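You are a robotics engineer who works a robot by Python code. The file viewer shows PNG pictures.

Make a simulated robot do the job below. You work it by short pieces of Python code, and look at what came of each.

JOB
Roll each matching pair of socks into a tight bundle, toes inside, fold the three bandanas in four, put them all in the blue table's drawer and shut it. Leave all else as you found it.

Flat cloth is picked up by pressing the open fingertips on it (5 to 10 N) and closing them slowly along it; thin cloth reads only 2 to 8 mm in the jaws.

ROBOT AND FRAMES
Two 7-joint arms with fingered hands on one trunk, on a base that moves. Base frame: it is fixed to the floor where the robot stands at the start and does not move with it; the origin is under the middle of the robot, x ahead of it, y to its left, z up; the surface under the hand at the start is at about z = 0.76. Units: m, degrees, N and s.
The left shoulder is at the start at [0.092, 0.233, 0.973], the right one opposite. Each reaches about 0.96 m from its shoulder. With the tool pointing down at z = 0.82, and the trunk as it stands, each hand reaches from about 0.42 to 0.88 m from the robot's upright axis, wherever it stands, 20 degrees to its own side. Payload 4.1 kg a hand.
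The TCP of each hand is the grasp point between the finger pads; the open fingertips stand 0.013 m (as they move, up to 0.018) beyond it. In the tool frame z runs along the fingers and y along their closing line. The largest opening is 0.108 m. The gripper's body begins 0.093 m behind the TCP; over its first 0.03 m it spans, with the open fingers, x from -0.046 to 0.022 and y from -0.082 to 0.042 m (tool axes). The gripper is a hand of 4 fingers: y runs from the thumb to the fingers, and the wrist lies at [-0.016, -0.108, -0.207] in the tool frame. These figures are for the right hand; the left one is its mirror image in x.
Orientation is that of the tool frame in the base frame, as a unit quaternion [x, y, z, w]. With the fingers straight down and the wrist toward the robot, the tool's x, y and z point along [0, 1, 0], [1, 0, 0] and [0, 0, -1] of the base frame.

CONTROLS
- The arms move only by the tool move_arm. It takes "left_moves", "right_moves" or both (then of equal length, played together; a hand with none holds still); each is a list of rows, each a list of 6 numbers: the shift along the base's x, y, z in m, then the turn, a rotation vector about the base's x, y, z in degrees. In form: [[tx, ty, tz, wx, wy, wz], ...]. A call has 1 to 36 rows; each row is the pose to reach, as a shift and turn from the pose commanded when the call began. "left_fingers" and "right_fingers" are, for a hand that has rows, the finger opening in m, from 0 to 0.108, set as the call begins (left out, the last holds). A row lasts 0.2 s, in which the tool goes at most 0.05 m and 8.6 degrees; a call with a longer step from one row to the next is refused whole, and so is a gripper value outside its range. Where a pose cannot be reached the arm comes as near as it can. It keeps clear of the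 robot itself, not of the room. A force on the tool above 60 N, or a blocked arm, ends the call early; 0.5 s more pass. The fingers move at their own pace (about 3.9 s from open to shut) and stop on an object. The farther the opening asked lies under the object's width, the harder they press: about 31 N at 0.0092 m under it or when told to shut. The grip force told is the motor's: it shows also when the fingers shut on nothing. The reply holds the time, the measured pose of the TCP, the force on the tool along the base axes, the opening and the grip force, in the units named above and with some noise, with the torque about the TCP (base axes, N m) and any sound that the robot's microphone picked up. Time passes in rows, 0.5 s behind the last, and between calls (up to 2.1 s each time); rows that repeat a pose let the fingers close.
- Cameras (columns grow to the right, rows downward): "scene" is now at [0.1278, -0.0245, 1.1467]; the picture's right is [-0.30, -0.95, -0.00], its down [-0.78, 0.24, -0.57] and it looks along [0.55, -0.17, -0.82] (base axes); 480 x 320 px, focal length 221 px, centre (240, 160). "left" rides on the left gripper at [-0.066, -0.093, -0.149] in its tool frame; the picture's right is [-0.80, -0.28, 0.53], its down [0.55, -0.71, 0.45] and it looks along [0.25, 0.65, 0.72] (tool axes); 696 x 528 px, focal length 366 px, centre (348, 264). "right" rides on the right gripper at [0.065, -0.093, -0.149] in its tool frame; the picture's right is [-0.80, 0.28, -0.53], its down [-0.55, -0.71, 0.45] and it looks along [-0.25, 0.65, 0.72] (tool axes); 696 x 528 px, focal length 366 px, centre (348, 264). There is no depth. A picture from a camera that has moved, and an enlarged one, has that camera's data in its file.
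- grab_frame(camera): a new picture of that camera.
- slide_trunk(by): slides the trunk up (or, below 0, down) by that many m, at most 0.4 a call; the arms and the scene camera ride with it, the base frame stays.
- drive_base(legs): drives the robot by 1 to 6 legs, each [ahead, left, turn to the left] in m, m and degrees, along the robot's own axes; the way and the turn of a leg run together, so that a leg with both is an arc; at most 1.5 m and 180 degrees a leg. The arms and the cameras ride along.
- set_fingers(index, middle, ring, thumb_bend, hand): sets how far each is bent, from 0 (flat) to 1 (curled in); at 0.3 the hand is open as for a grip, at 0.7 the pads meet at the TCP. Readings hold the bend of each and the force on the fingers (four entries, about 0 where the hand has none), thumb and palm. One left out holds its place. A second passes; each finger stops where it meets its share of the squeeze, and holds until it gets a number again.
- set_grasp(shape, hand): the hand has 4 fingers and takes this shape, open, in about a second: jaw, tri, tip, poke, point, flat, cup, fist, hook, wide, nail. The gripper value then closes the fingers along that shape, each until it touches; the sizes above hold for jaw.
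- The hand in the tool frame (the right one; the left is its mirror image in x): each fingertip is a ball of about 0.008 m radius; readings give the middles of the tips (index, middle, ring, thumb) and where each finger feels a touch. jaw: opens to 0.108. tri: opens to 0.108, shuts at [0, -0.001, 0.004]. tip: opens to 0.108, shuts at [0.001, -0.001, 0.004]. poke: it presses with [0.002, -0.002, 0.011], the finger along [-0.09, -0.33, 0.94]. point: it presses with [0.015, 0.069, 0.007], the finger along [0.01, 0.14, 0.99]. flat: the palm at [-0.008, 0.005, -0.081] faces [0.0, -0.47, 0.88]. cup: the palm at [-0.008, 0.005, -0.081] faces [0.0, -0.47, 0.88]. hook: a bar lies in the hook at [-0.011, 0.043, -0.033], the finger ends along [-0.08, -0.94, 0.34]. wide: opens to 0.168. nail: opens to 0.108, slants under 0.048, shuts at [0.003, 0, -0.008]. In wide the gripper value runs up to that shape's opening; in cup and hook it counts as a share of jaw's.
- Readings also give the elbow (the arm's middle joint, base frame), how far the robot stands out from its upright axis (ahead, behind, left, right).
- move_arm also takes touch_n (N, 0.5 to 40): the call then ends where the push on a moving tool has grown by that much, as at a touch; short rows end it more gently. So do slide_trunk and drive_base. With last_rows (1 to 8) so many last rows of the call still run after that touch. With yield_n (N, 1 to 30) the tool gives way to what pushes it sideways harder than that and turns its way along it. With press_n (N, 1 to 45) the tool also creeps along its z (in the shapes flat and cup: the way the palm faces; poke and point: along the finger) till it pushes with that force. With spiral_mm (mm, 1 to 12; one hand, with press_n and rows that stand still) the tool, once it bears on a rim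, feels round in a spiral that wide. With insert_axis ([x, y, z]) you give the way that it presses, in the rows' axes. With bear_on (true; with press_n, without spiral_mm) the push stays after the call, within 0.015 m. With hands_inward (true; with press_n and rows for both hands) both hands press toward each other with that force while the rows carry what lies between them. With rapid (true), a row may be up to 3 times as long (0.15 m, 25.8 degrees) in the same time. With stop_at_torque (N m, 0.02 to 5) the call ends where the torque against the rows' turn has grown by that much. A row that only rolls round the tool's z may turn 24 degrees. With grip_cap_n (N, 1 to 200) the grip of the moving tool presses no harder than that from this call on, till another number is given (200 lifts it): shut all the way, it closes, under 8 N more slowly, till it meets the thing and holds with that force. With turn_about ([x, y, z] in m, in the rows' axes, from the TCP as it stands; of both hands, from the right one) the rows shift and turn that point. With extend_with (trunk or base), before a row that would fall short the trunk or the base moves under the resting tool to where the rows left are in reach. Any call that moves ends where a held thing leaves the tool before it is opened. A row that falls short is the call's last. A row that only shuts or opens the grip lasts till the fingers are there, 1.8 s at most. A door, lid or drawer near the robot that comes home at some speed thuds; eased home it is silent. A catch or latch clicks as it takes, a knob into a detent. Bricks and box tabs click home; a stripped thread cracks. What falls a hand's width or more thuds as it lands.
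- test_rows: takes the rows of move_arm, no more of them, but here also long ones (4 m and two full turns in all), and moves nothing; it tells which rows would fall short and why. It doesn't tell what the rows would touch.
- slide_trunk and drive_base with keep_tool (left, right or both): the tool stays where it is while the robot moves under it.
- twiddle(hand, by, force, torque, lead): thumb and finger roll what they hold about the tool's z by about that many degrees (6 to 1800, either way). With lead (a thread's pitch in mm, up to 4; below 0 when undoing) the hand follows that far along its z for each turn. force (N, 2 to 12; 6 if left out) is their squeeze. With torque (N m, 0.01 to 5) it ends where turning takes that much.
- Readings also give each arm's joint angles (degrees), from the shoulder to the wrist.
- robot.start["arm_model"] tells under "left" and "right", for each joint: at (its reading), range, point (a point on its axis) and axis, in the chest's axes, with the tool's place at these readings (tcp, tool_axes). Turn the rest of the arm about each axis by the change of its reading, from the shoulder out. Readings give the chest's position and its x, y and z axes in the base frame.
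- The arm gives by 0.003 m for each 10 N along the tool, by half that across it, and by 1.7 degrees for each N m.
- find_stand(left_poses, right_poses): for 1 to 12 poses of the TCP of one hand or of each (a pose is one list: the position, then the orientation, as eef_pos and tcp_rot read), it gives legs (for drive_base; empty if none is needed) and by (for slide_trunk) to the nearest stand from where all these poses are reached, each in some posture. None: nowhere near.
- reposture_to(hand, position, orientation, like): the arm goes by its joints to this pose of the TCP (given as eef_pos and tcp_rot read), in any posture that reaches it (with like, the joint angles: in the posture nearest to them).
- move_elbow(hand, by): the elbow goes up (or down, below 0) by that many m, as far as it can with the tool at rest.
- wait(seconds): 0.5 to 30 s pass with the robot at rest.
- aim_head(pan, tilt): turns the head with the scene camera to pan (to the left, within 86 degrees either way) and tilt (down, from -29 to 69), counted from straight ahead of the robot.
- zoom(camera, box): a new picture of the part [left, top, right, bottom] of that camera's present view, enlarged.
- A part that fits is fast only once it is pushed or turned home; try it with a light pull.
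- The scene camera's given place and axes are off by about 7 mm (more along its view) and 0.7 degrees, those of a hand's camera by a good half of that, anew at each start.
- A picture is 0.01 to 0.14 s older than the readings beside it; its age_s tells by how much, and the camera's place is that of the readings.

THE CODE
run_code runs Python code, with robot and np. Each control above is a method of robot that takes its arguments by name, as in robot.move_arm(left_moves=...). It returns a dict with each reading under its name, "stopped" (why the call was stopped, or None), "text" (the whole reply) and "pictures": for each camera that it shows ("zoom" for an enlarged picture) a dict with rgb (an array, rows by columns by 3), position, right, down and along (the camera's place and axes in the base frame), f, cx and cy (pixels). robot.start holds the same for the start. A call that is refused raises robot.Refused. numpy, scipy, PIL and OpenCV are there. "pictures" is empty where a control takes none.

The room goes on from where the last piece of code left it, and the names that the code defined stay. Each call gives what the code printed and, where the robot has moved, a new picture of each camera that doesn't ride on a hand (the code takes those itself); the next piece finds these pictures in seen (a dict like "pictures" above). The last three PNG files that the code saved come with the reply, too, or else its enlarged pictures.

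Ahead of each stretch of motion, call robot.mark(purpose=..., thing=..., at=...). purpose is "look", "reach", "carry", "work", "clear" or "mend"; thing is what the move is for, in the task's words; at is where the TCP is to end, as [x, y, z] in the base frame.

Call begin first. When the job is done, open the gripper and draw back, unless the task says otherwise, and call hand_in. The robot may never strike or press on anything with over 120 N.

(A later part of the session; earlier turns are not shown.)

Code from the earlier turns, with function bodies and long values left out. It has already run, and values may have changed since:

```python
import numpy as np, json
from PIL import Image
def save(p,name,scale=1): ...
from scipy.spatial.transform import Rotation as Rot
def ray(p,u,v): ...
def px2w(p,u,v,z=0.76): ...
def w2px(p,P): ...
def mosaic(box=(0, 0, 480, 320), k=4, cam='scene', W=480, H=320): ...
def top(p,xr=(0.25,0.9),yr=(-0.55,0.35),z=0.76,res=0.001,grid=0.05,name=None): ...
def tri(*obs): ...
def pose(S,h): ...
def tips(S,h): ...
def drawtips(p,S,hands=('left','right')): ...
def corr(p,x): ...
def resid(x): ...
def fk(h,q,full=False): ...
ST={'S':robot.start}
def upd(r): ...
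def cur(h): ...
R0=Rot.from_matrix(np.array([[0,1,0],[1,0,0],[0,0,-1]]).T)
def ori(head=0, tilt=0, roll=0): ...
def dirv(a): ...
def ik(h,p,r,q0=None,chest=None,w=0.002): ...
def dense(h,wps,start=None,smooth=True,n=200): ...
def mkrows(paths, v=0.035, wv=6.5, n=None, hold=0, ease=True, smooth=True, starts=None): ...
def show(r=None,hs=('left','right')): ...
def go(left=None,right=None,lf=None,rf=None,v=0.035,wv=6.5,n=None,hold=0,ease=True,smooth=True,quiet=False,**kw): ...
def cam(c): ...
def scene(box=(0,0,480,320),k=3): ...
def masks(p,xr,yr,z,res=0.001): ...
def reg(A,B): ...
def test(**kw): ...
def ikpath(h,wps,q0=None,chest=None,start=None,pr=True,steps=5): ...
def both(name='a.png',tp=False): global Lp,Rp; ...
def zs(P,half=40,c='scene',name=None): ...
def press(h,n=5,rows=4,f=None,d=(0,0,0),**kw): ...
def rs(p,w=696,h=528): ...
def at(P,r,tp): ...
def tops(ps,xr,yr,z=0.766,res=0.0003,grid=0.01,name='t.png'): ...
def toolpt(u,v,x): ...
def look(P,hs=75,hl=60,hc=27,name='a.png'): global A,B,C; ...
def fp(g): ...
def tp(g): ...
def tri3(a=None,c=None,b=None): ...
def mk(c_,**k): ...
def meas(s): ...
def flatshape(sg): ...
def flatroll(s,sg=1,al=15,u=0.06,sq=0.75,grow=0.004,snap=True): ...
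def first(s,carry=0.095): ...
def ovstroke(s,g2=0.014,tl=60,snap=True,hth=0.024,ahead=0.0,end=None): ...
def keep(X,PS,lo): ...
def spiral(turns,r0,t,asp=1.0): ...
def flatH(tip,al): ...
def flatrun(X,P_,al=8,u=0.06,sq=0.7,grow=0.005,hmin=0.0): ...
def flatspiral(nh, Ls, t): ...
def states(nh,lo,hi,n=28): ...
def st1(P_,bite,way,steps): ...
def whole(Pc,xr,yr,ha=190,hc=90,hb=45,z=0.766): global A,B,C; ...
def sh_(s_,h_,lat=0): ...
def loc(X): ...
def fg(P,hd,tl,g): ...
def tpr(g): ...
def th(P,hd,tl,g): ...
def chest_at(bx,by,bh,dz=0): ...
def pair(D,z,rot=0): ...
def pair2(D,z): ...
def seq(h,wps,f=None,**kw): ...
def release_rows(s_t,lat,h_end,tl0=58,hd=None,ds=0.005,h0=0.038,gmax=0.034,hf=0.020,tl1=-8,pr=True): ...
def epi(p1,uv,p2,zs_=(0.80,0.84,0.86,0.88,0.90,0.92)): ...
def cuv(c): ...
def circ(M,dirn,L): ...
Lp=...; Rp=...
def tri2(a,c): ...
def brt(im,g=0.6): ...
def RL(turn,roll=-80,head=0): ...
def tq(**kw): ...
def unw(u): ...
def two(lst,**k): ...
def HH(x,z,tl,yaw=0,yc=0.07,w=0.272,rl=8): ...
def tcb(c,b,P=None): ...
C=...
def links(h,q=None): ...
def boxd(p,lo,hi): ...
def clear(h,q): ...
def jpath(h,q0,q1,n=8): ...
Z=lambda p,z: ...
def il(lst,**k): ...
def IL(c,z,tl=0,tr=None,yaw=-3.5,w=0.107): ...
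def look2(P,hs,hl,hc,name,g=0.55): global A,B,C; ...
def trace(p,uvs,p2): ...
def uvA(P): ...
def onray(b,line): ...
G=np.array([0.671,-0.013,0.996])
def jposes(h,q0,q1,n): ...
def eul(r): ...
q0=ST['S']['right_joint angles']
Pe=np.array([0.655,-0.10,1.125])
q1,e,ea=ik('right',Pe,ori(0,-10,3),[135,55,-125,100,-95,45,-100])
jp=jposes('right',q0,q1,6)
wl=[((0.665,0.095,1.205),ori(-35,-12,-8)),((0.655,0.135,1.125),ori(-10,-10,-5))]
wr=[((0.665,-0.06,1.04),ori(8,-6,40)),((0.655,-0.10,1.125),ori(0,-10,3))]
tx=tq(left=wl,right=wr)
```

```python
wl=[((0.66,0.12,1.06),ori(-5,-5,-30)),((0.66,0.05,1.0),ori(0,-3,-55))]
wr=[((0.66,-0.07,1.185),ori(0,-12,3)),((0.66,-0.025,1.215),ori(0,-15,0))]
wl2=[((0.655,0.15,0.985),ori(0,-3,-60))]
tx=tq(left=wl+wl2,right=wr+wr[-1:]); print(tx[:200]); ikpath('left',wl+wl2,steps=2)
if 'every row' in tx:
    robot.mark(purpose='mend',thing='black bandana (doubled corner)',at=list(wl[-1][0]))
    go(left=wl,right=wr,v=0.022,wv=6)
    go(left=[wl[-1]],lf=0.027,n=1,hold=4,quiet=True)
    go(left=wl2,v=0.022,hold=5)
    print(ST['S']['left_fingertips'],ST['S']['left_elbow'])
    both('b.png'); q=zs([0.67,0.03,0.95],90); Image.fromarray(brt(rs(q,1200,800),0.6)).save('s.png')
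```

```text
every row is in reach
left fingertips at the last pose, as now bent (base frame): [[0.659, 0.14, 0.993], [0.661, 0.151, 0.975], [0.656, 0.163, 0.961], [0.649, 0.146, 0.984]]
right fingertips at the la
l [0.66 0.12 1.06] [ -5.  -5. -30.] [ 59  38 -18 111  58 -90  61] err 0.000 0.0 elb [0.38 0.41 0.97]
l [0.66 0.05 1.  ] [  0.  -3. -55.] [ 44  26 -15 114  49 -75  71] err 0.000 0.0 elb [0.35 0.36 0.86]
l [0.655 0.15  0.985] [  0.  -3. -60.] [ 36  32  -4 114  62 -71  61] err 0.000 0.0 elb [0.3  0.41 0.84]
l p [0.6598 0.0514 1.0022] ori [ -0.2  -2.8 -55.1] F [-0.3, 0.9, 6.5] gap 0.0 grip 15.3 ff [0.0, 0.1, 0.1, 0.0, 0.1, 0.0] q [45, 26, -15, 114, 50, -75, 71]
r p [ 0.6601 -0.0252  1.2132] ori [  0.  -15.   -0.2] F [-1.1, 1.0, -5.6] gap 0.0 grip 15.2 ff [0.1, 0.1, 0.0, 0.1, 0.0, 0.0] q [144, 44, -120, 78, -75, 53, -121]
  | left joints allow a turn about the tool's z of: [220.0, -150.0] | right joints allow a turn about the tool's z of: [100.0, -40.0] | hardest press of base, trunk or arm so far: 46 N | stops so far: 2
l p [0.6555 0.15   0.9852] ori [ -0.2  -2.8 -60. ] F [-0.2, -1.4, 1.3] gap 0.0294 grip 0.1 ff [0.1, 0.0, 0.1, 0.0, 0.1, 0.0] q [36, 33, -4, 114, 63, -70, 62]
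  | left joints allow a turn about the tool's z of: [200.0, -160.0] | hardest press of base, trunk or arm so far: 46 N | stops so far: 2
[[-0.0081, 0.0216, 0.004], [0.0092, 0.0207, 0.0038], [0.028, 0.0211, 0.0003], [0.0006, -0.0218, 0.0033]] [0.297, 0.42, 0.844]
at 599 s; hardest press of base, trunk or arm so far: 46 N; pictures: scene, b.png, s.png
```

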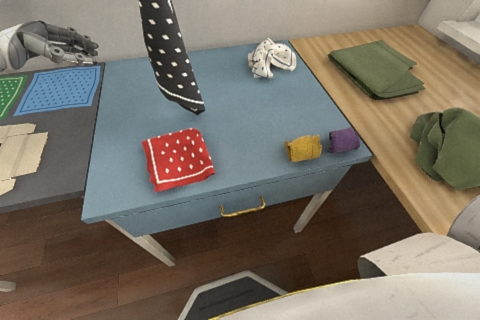

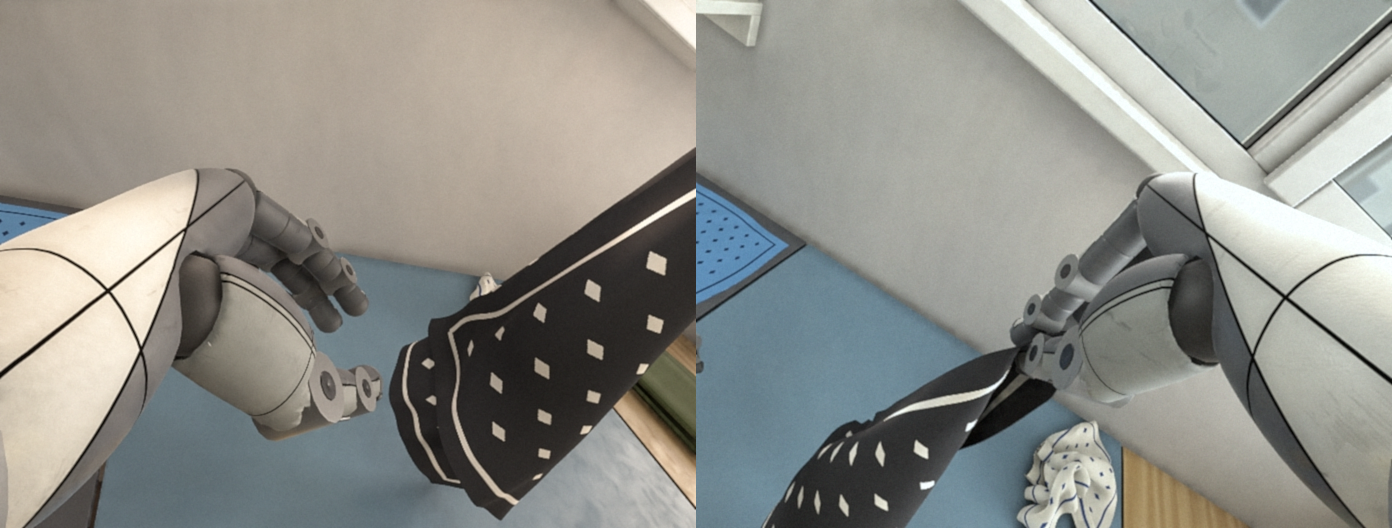

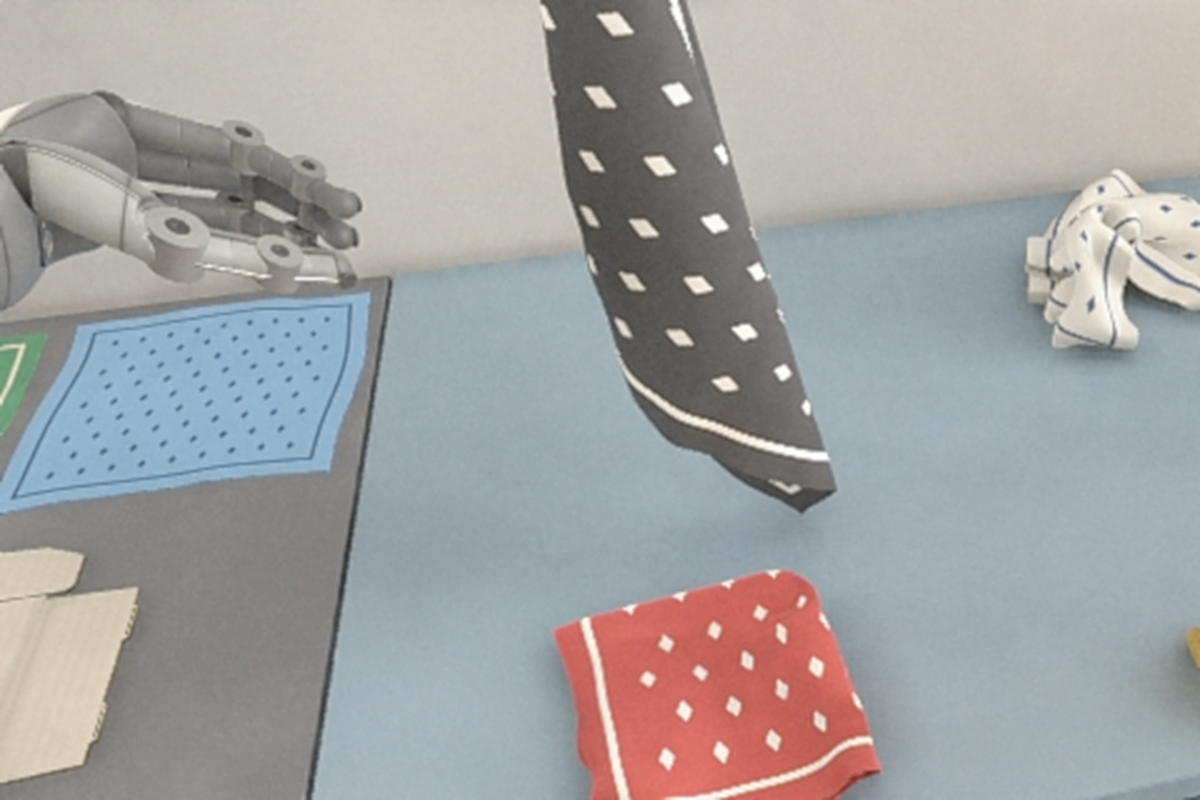

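```python
print(tri((Lp,450,328),(Rp,880-696,415)))
def raypt(p,u,v,y):
    o=p['position']; X=px2w(p,u,v,0.8); return o+(X-o)*((y-o[1])/(X[1]-o[1]))
for y in (0.03,0.0,-0.03): print(raypt(Lp,450,328,y))
look2(raypt(Lp,450,328,0.0),60,60,35,'a.png')
```

```text
(array([ 0.7246, -0.0053,  0.929 ]), [0.0098, 0.0098])
[0.6927 0.03   0.9526]
[0.7113 0.     0.9306]
[ 0.7299 -0.03    0.9086]
at 599 s; hardest press of base, trunk or arm so far: 46 N; pictures: a.png
```

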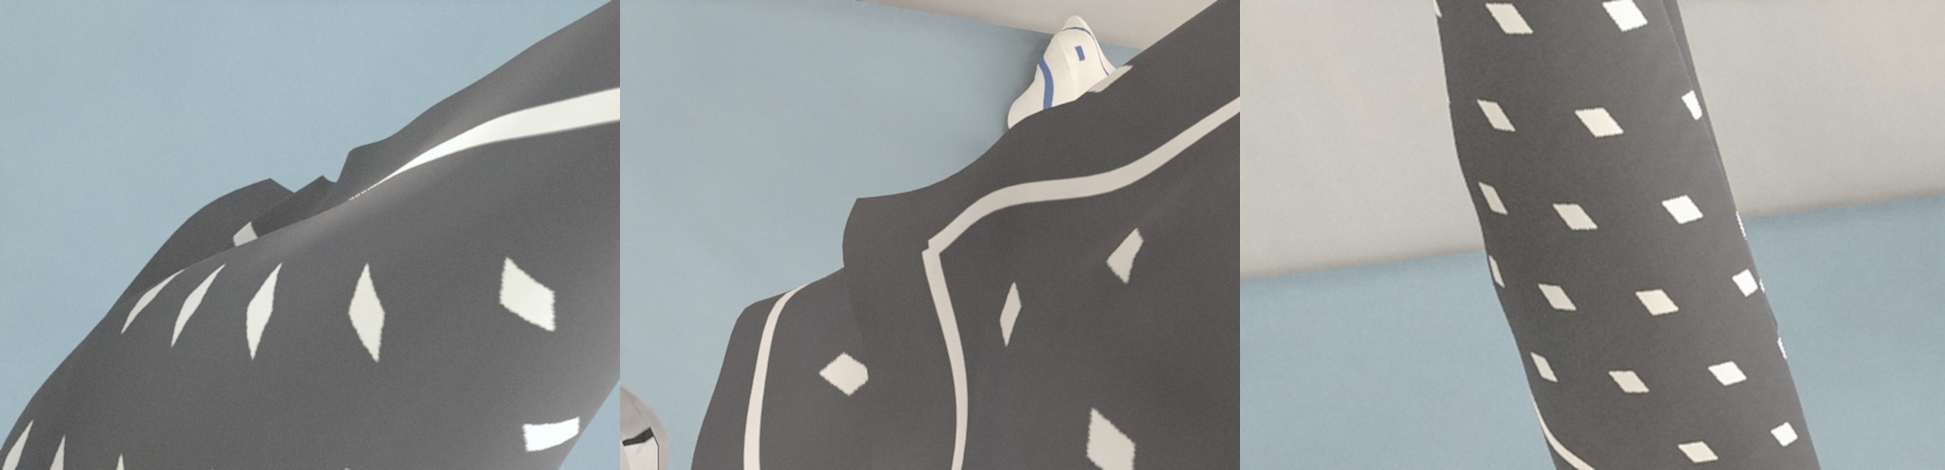

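```python
wr=[((0.645,-0.025,1.215),ori(55,-10,0))]
wl=[((0.70,0.13,0.975),ori(-30,-3,-60))]
tx=tq(left=wl,right=wr); print(tx[:200]); ikpath('left',wl,steps=2)
if 'every row' in tx:
    robot.mark(purpose='reach',thing='black bandana (second corner)',at=list(wl[-1][0]))
    go(left=wl,right=wr,v=0.022,wv=5,hold=5)
    both('b.png'); look2([0.665,0.04,0.93],70,110,35,'a.png')
```

```text
right hand would fall short: row 1 (row 1: joint 7 at its end (1 is at the shoulder); short by 0.004 m and 14.0 degrees; another posture of the arm reaches the last pose; with extend_with the robot lo
l [0.7   0.13  0.975] [-30.  -3. -60.] [ 54  29  -2  76  91 -85  23] err 0.000 0.0 elb [0.38 0.37 0.92]
at 599 s; hardest press of base, trunk or arm so far: 46 N; pictures: scene
```

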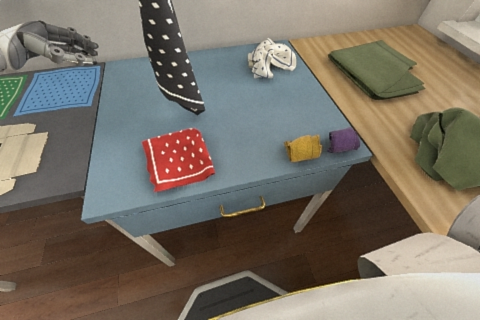

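```python
for P,o in [((0.62,-0.01,1.215),(55,-10,0)),((0.62,-0.01,1.215),(55,-20,0)),((0.62,-0.01,1.215),(55,0,-15)),((0.62,-0.01,1.215),(55,-15,-15)),((0.62,-0.01,1.215),(45,-10,0)),((0.62,-0.01,1.215),(55,5,10))]:
    print(P,o,tq(right=[(P,ori(*o))])[:110].replace('\n',' '))
```

```text
(0.62, -0.01, 1.215) (55, -10, 0) right hand would fall short: row 1 (row 1: joint 7 at its end (1 is at the shoulder); short by 0.008 m and 10.
(0.62, -0.01, 1.215) (55, -20, 0) right hand would fall short: row 1 (row 1: joint 7 at its end (1 is at the shoulder); short by 0.006 m and 7.0
(0.62, -0.01, 1.215) (55, 0, -15) right hand would fall short: row 1 (row 1: joint 7 at its end (1 is at the shoulder); short by 0.009 m and 12.
(0.62, -0.01, 1.215) (55, -15, -15) right hand would fall short: row 1 (row 1: joint 7 at its end (1 is at the shoulder); short by 0.005 m and 6.0
(0.62, -0.01, 1.215) (45, -10, 0) every row is in reach right fingertips at the last pose, as now bent (base frame): [[0.615, -0.002, 1.211], [0
(0.62, -0.01, 1.215) (55, 5, 10) right hand would fall short: row 1 (row 1: joint 7 at its end (1 is at the shoulder); short by 0.011 m and 16.
at 599 s; hardest press of base, trunk or arm so far: 46 N; pictures: scene
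```

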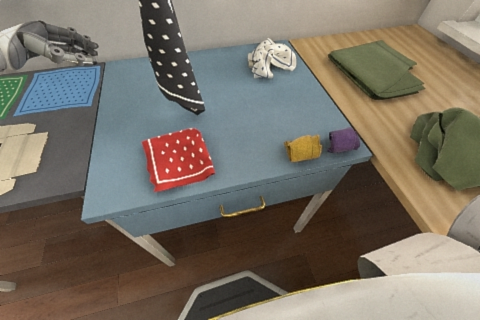

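```python
wr=[((0.625,-0.01,1.225),ori(45,-12,0))]
wl=[((0.715,0.125,0.985),ori(-38,-3,-60))]
tx=tq(left=wl,right=wr); print(tx[:200])
if 'every row' in tx:
    robot.mark(purpose='reach',thing='black bandana (second corner)',at=list(wl[-1][0]))
    go(left=wl,right=wr,v=0.022,wv=5,hold=5)
    both('b.png'); look2([0.655,0.05,0.94],70,110,35,'a.png')
```

```text
every row is in reach
left fingertips at the last pose, as now bent (base frame): [[0.727, 0.106, 0.991], [0.733, 0.113, 0.975], [0.741, 0.122, 0.962], [0.696, 0.136, 0.981]]
right fingertips at the l
l p [0.715  0.1242 0.9852] ori [-37.8  -3.  -60.1] F [-0.4, 2.6, 1.1] gap 0.0294 grip 0.1 ff [0.1, 0.1, 0.0, 0.0, 0.0, 0.0] q [63, 30, -6, 61, 98, -90, 13]
r p [ 0.6249 -0.0117  1.2251] ori [ 44.7 -12.    0.3] F [-0.7, 3.5, -0.9] gap 0.0 grip 15.0 ff [0.1, 0.0, 0.0, 0.0, 0.1, 0.0] q [105, 51, -60, 75, -80, 69, -172]
  | left joints allow a turn about the tool's z of: [30.0, -100.0] | right joints allow a turn about the tool's z of: [140.0, 0.0] | hardest press of base, trunk or arm so far: 46 N | stops so far: 2
at 604 s; hardest press of base, trunk or arm so far: 46 N; pictures: scene, b.png, a.png
```

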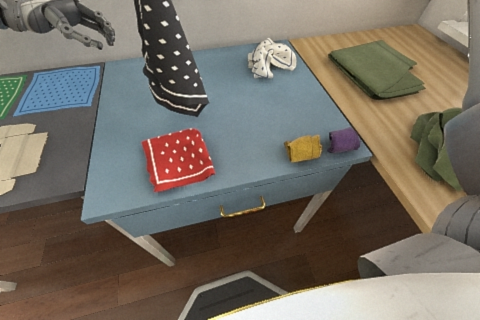

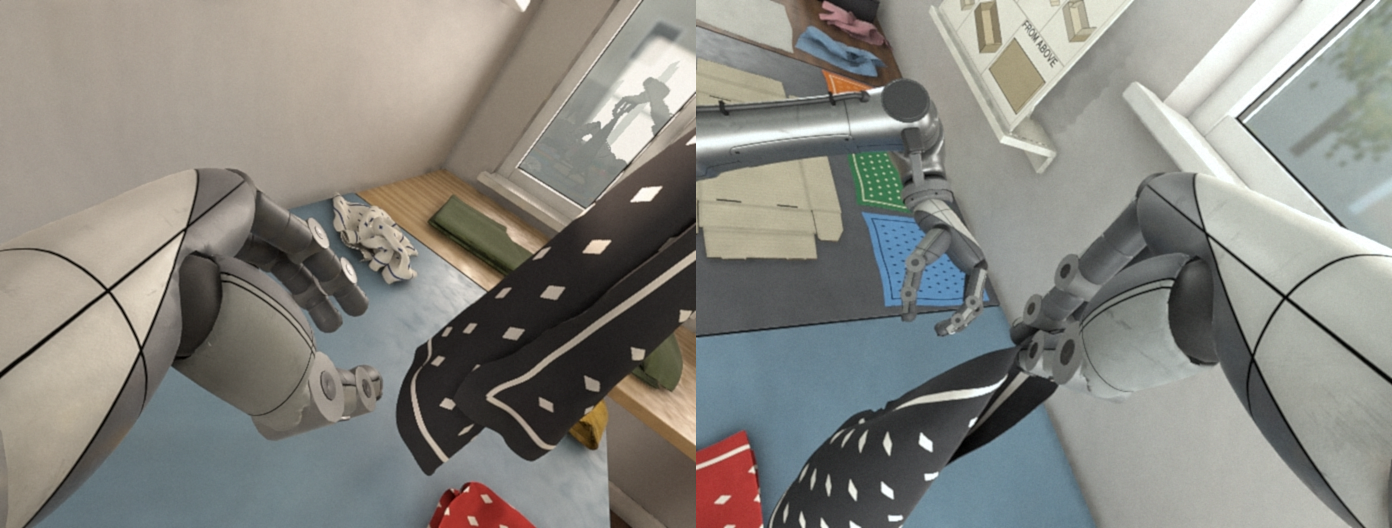

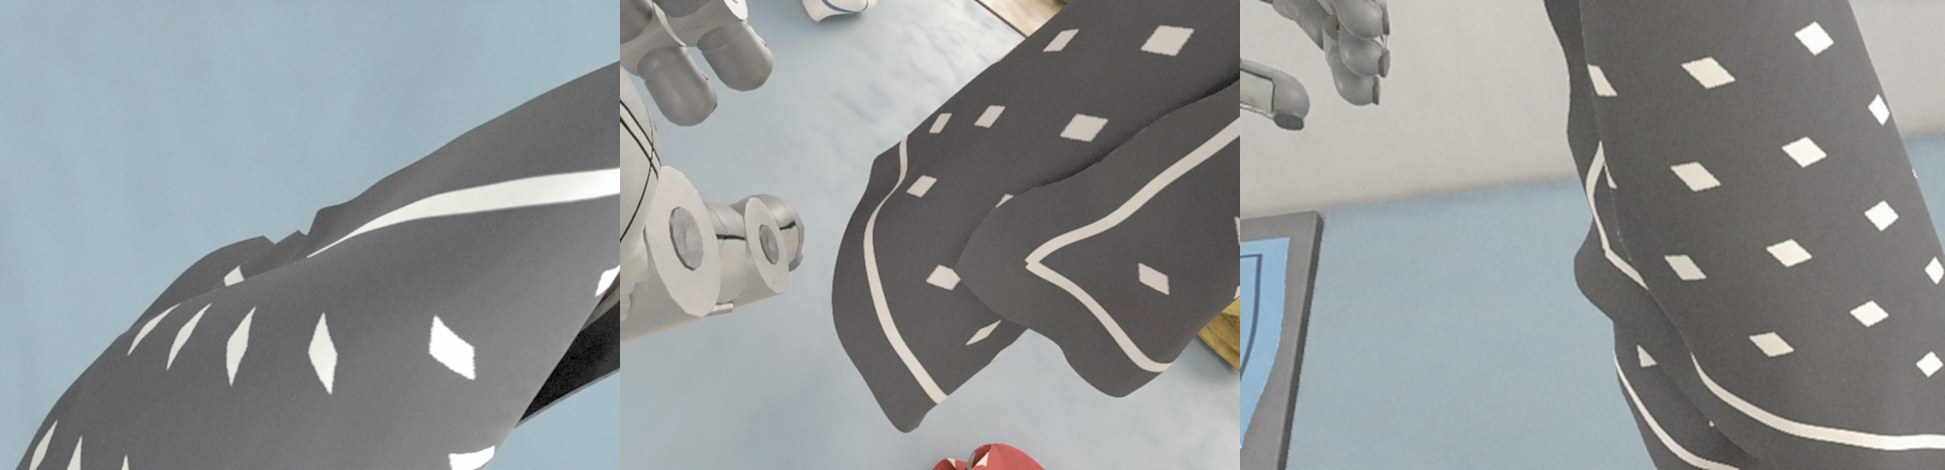

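```python
for nm,c,b in [('bc',(1028,264),(1603,252)),('d1',(1153,278),(1685,267)),('inner d',(943,277),(1647,356)),('bkink',(1105,225),(1588,195)),('edge low',(958,268),(1574,270)),('b low',(1165,367),(1720,392))]:
    print(nm,tri3(c=c,b=b))
# use the earlier left view too (cloth turned rigidly with the right hand)
c2=zs([0.655,0.04,0.94],70,c='left'); Image.fromarray(brt(rs(c2,1160,880),0.4)).save('a.png')
```

```text
bc (array([0.6268, 0.0444, 0.9505]), [0.0007, 0.0007])
d1 (array([0.5917, 0.0173, 0.9598]), [0.0015, 0.0015])
inner d (array([0.6343, 0.0377, 0.9091]), [0.0087, 0.0087])
bkink (array([0.6195, 0.0412, 0.9764]), [0.0013, 0.0013])
edge low (array([0.6417, 0.0566, 0.9386]), [0.0031, 0.0031])
b low (array([0.5646, 0.0152, 0.9308]), [0.0008, 0.0008])
at 604 s; hardest press of base, trunk or arm so far: 46 N; pictures: a.png
```

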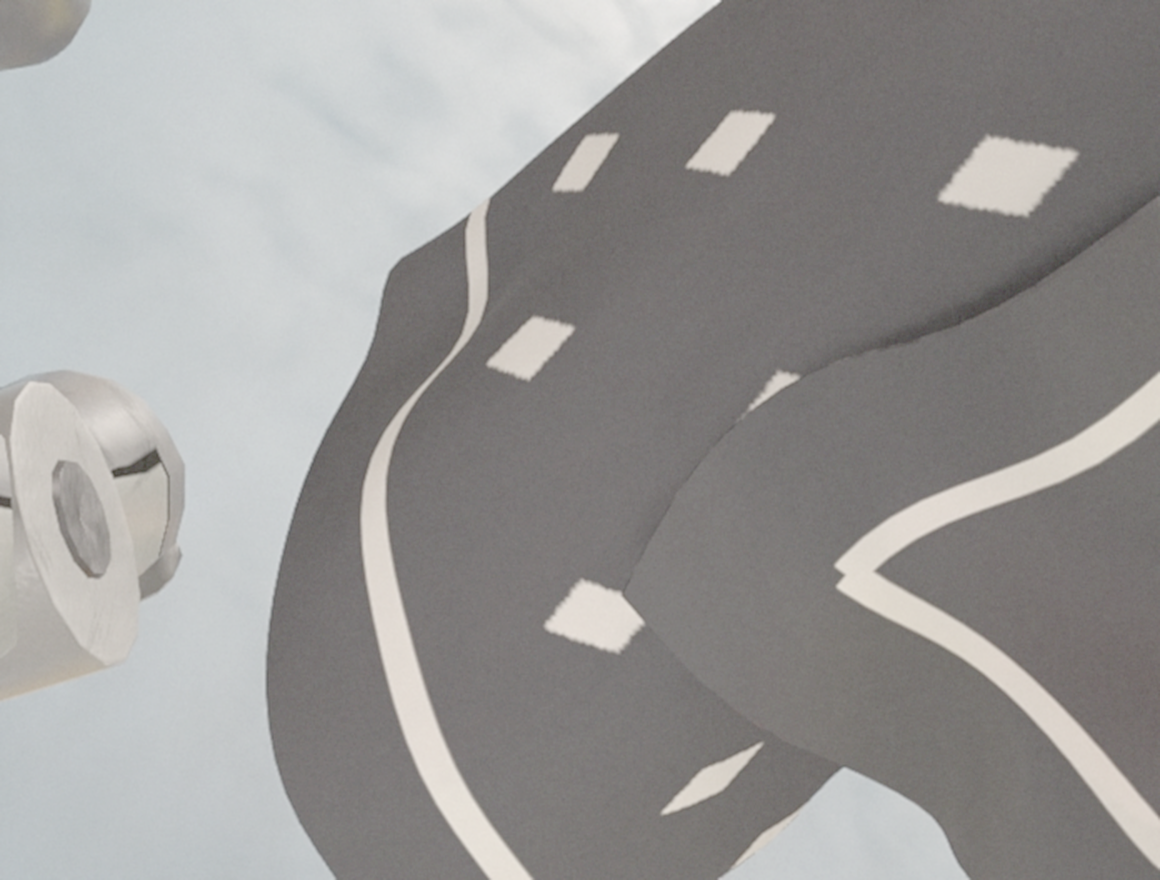

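```python
print(C['position'],c2['f'])
print('fold',tri3(a=(265,237),c=(876,158))); print('tip',tri3(a=(298,230),c=(958,268))); print('bump',tri3(a=(320,209),c=(1100,160)),tri3(a=(320,209),c=(1030,188)))
def ray(p,u,v):
    d=p['along']+p['right']*(u-p['cx'])/p['f']+p['down']*(v-p['cy'])/p['f']; return d/np.linalg.norm(d)
for nm,uv in [('bc',(840,575)),('dA',(1008,176)),('dB',(731,143)),('dC',(532,349)),('dD',(598,617)),('dE',(773,390))]:
    d=ray(c2,uv[0]*0.6,uv[1]*0.6); print(nm,[np.round(c2['position']+d*s,3).tolist() for s in (0.26,0.28,0.30,0.32)])
for uv in [(234,277),(153,329)]:
    for c in [(1084,127),(990,116),(922,186),(943,277),(1003,200)]:
        P,e=tri3(a=uv,c=c); print(uv,c,P,e[0])
```

```text
[0.696  0.2602 1.1111] 1379.6
fold (array([0.6634, 0.0496, 0.9404]), [0.0211, 0.0211])
tip (array([0.647 , 0.0537, 0.9422]), [0.0042, 0.0042])
bump (array([0.6363, 0.0431, 0.9958]), [0.0012, 0.0012]) (array([0.6446, 0.0479, 0.9766]), [0.0008, 0.0008])
bc [[0.632, 0.058, 0.961], [0.627, 0.042, 0.95], [0.622, 0.027, 0.938], [0.617, 0.011, 0.926]]
dA [[0.642, 0.034, 0.996], [0.638, 0.016, 0.987], [0.634, -0.001, 0.978], [0.63, -0.019, 0.969]]
dB [[0.664, 0.037, 0.981], [0.662, 0.02, 0.971], [0.659, 0.003, 0.961], [0.657, -0.014, 0.951]]
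dC [[0.667, 0.054, 0.956], [0.665, 0.038, 0.944], [0.663, 0.022, 0.932], [0.661, 0.006, 0.92]]
dD [[0.647, 0.067, 0.944], [0.643, 0.052, 0.932], [0.639, 0.037, 0.919], [0.636, 0.022, 0.906]]
dE [[0.647, 0.049, 0.968], [0.643, 0.033, 0.957], [0.639, 0.017, 0.946], [0.635, 0.0, 0.935]]
(234, 277) (1084, 127) [0.6278 0.0301 0.9886] 0.0137
(234, 277) (990, 116) [0.6426 0.0334 0.9703] 0.022
(234, 277) (922, 186) [0.6487 0.041  0.9384] 0.0177
(234, 277) (943, 277) [0.6389 0.0472 0.9253] 0.0036
(234, 277) (1003, 200) [0.6348 0.0384 0.9559] 0.0098
(153, 329) (1084, 127) [0.617  0.0231 0.9825] 0.0227
(153, 329) (990, 116) [0.6317 0.0266 0.964 ] 0.0318
(153, 329) (922, 186) [0.6373 0.0339 0.9298] 0.0281
(153, 329) (943, 277) [0.6268 0.0394 0.9138] 0.0135
(153, 329) (1003, 200) [0.6234 0.031  0.9474] 0.0194
at 604 s; hardest press of base, trunk or arm so far: 46 N; pictures: none, as the robot has not moved
```

```python
u_=dirv(38); n_=dirv(128); Rg=ori(-52,0,-70); zt=Rg.apply([0,0,1])
G=np.array([0.6225,0.0425,0.955])
wl=[(G-zt*0.07+n_*0.002,Rg),(G-zt*0.035-n_*0.002,Rg),(G-zt*0.018-n_*0.001,Rg)]
tx=tq(left=wl+[(G,Rg)]); print(tx[:200])
if 'every row' in tx:
    robot.mark(purpose='reach',thing='black bandana (second corner)',at=list(G))
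    go(left=wl,v=0.012,wv=4,hold=1)
    look2(G+u_*0.01,55,110,30,'a.png',g=0.45)
```

```text
every row is in reach
left fingertips at the last pose, as now bent (base frame): [[0.63, 0.022, 0.961], [0.635, 0.026, 0.944], [0.643, 0.032, 0.929], [0.607, 0.059, 0.953]]
l p [0.6361 0.0519 0.9607] ori [-51.8  -0.3 -69.7] F [0.1, 2.1, 0.8] gap 0.0294 grip 0.1 ff [0.1, 0.0, 0.0, 0.0, 0.1, 0.1] q [57, 23, -7, 68, 106, -95, 18]
  | left joints allow a turn about the tool's z of: [40.0, -100.0] | hardest press of base, trunk or arm so far: 46 N | stops so far: 2
at 607 s; hardest press of base, trunk or arm so far: 46 N; pictures: scene, a.png
```

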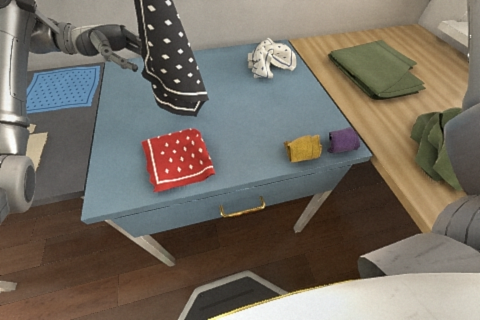

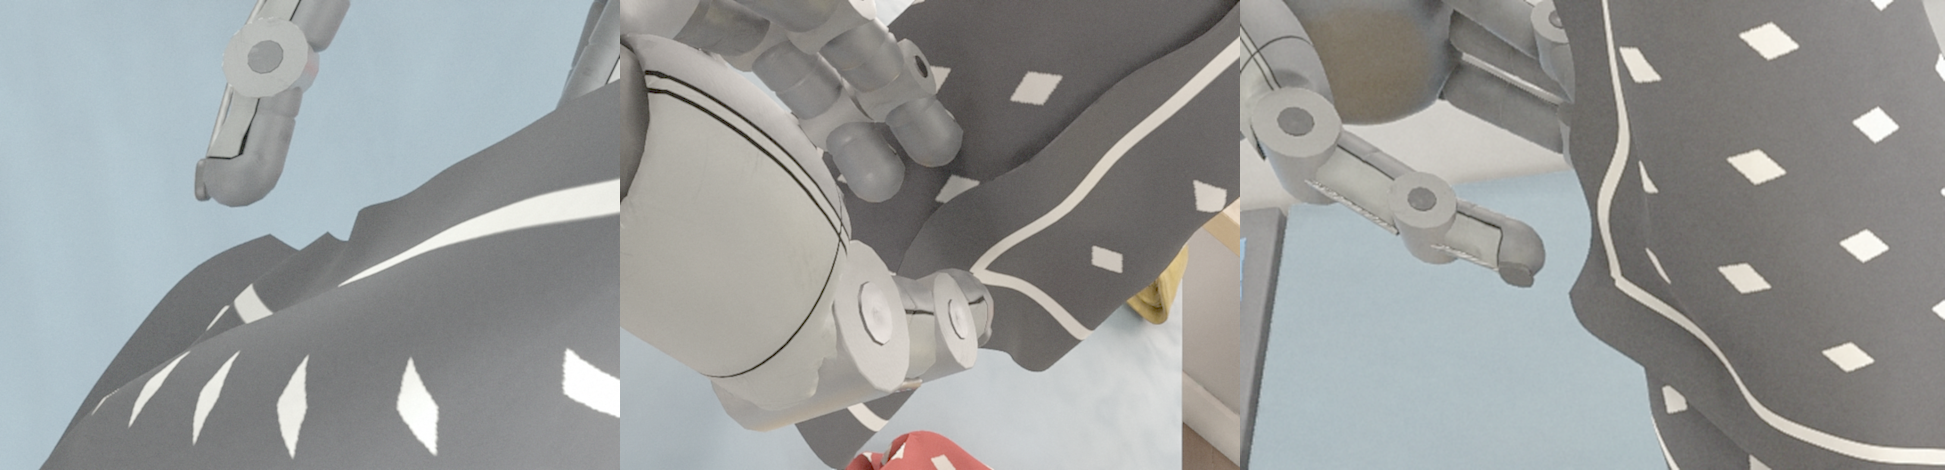

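```python
O_=np.array([0.627,0.044,0])
def un(P): P=np.array(P); return np.round([(P-O_)@u_,(P-O_)@n_,P[2]],4)
for nm,kw in [('bc',dict(c=(972,272),b=(1617,283))),('d1',dict(c=(1107,259),b=(1745,278))),('tip',dict(c=(903,268),b=(1570,295))),('tip2',dict(c=(903,268),a=(328,232))),('bump',dict(c=(1000,175),a=(360,210))),('bump',dict(c=(960,190),a=(360,210))),('bkink',dict(c=(1070,205),b=(1603,205)))]:
    P,e=tri3(**kw); print(nm,un(P),e)
print([un(t).tolist() for t in tips(ST['S'],'left')])
c2=zs(G+u_*0.01,60,c='left'); Image.fromarray(brt(rs(c2,1160,880),0.4)).save('a.png')
```

```text
bc [-0.01    0.0078  0.9491] [0.0008, 0.0008]
d1 [-0.0576  0.0005  0.96  ] [0.0045, 0.0045]
tip [0.0091 0.0097 0.943 ] [0.0053, 0.0053]
tip2 [0.01   0.0018 0.9464] [0.0037, 0.0037]
bump [ 0.0036 -0.0011  0.9798] [0.0026, 0.0026]
bump [ 0.008  -0.0019  0.9708] [0.0019, 0.0019]
bkink [-0.0183  0.0077  0.9781] [0.0016, 0.0016]
[[0.0055, -0.021, 0.967], [0.0117, -0.0201, 0.9509], [0.0216, -0.0206, 0.9345], [0.0091, 0.0224, 0.9589]]
at 607 s; hardest press of base, trunk or arm so far: 46 N; pictures: a.png
```

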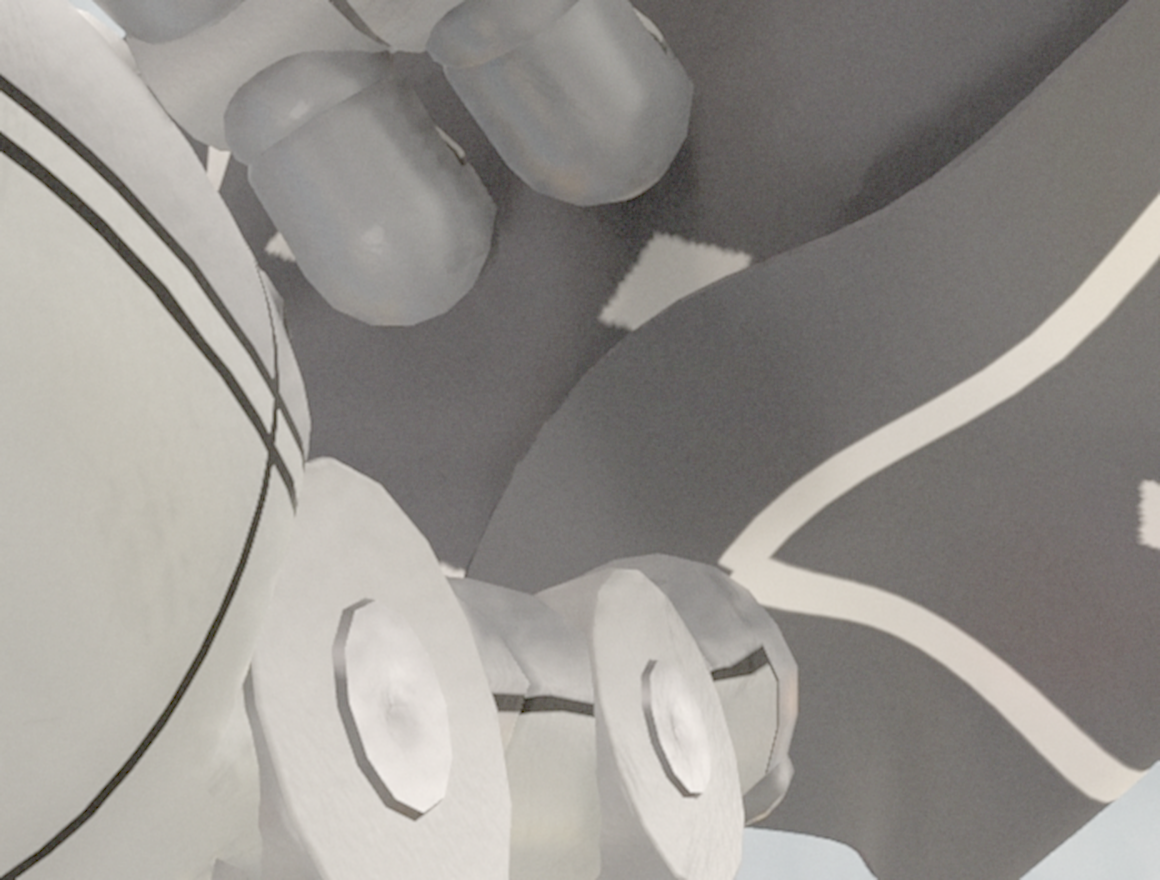

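```python
p,_=cur('left')
wl=[(p+n_*0.007+zt*0.006,Rg),(p+n_*0.010+zt*0.026+np.array([0,0,0.003]),Rg)]
go(left=wl,v=0.006,hold=1)
print([un(t).tolist() for t in tips(ST['S'],'left')])
look2(cur('left')[0],55,90,30,'a.png',g=0.45)
```

```text
l p [0.6109 0.0448 0.955 ] ori [-52.3   0.1 -70. ] F [0.3, 3.4, -0.2] gap 0.0294 grip 0.0 ff [0.0, 0.1, 0.0, 0.1, 0.0, 0.0] q [53, 23, -7, 76, 106, -94, 22]
  | left joints allow a turn about the tool's z of: [50.0, -110.0] | hardest press of base, trunk or arm so far: 46 N | stops so far: 2
[[-0.0188, -0.011, 0.9612], [-0.0127, -0.0101, 0.945], [-0.003, -0.0106, 0.9286], [-0.015, 0.0324, 0.9533]]
at 609 s; hardest press of base, trunk or arm so far: 46 N; pictures: scene, a.png
```

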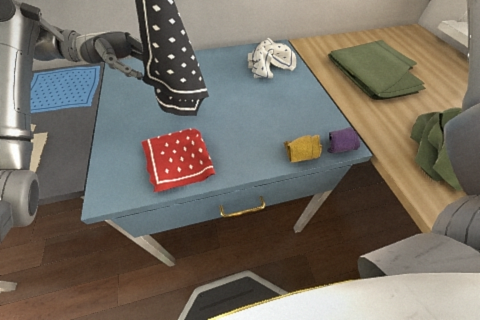

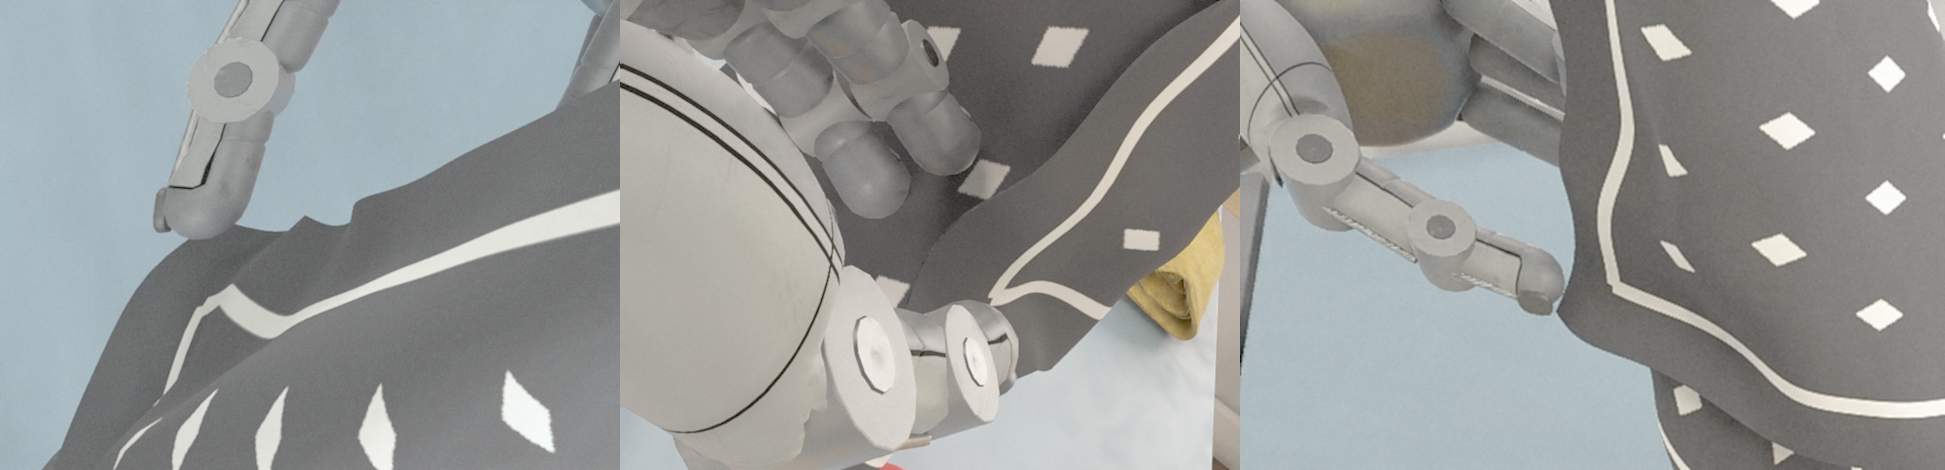

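```python
for nm,kw in [('bc',dict(c=(990,301),b=(1612,289),a=(203,305))),('d1',dict(c=(1141,240),b=(1778,250))),('tip',dict(b=(1560,315),a=(305,216))),('tip',dict(b=(1560,315),a=(200,228))),('bump',dict(c=(1010,185),a=(357,202))),('bump2',dict(c=(945,232),a=(305,216))),('bump2',dict(c=(945,232),b=(1575,250))),('bkink',dict(c=(1090,208),b=(1606,210))),('dE',dict(c=(983,179),b=(1600,150))),('dD',dict(c=(885,290),b=(1688,400)))]:
    P,e=tri3(**kw); print(nm,un(P),e)
both('b.png')
```

```text
bc [-0.0302  0.0197  0.9483] [0.0019, 0.0007, 0.0017]
d1 [-0.0766 -0.0001  0.9619] [0.0073, 0.0073]
tip [0.005  0.0171 0.9239] [0.0035, 0.0035]
tip [-0.017   0.0315  0.9416] [0.0011, 0.0011]
bump [-0.0123  0.0104  0.9767] [0.004, 0.004]
bump2 [-0.0112  0.0137  0.9599] [0.0003, 0.0003]
bump2 [-0.0125  0.0151  0.9564] [0.0036, 0.0036]
bkink [-0.0345  0.0163  0.9753] [0.0007, 0.0007]
dE [-0.0148  0.0042  0.9739] [0.0055, 0.0055]
dD [-0.0329  0.0039  0.9105] [0.0089, 0.0089]
at 610 s; hardest press of base, trunk or arm so far: 46 N; pictures: b.png
```

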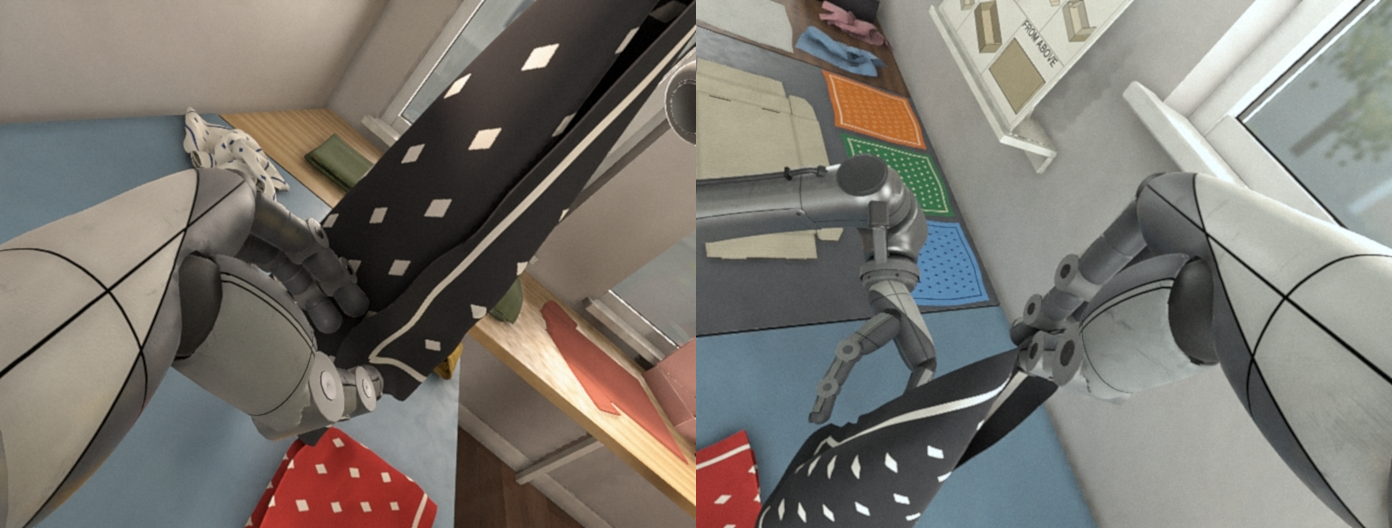

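```python
p,_=cur('left'); Rg=ori(-36,0,-70)
go(left=[(p+n_*0.012-u_*0.012,Rg)],v=0.005,wv=3,hold=2)
print([un(t).tolist() for t in tips(ST['S'],'left')])
look2(cur('left')[0],55,90,30,'a.png',g=0.45)
```

```text
l p [0.5938 0.047  0.9553] ori [-35.9   0.1 -70. ] F [-0.2, 1.7, 0.0] gap 0.0294 grip 0.1 ff [0.0, 0.1, 0.1, 0.0, 0.0, 0.0] q [42, 25, -6, 98, 96, -80, 38]
  | left joints allow a turn about the tool's z of: [90.0, -130.0] | hardest press of base, trunk or arm so far: 46 N | stops so far: 2
[[-0.0246, 0.0002, 0.9615], [-0.019, 0.0028, 0.9453], [-0.0095, 0.0052, 0.9288], [-0.0331, 0.0429, 0.9537]]
at 612 s; hardest press of base, trunk or arm so far: 46 N; pictures: scene, a.png
```

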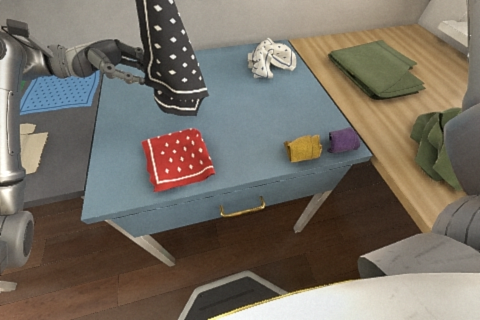

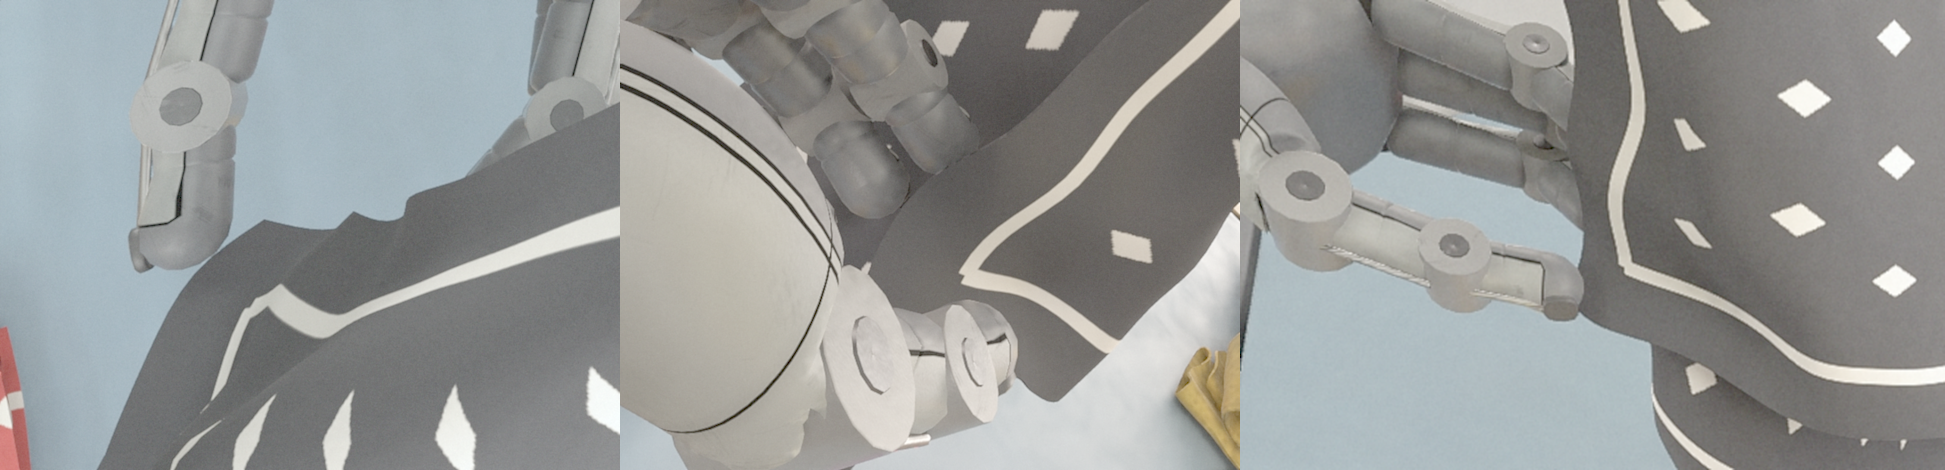

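```python
p,r=cur('left')
for nm,kw in [('bc',dict(c=(962,279),b=(1625,270),a=(250,308))),('tip',dict(b=(1578,318),a=(265,220))),('bump2',dict(c=(915,190),a=(353,212))),('bkink',dict(c=(1070,185),b=(1620,190)))]:
    P,e=tri3(**kw); print(nm,un(P),np.round(r.inv().apply(P-p),4),e)
```

```text
bc [-0.0376  0.0234  0.9485] [ 0.0021 -0.0042  0.0141] [0.0016, 0.0006, 0.0014]
tip [-0.0178  0.0334  0.9304] [ 0.0266 -0.0084 -0.0001] [0.0, 0.0]
bump2 [-0.0179  0.0185  0.9602] [-0.0029  0.0059 -0.0064] [0.0002, 0.0002]
bkink [-0.0423  0.0193  0.9761] [-0.0258 -0.0017  0.01  ] [0.0011, 0.0011]
at 612 s; hardest press of base, trunk or arm so far: 46 N; pictures: none, as the robot has not moved
```

```python
Gn=p+r.apply([-0.003,-0.005,0.017])
go(left=[(Gn,Rg)],v=0.005,hold=1,quiet=True)
look2(cur('left')[0],55,90,30,'b.png',g=0.45)
p,r=cur('left'); print(p)
```

```text
[0.5803 0.0358 0.9525]
at 614 s; hardest press of base, trunk or arm so far: 46 N; pictures: scene, b.png
```

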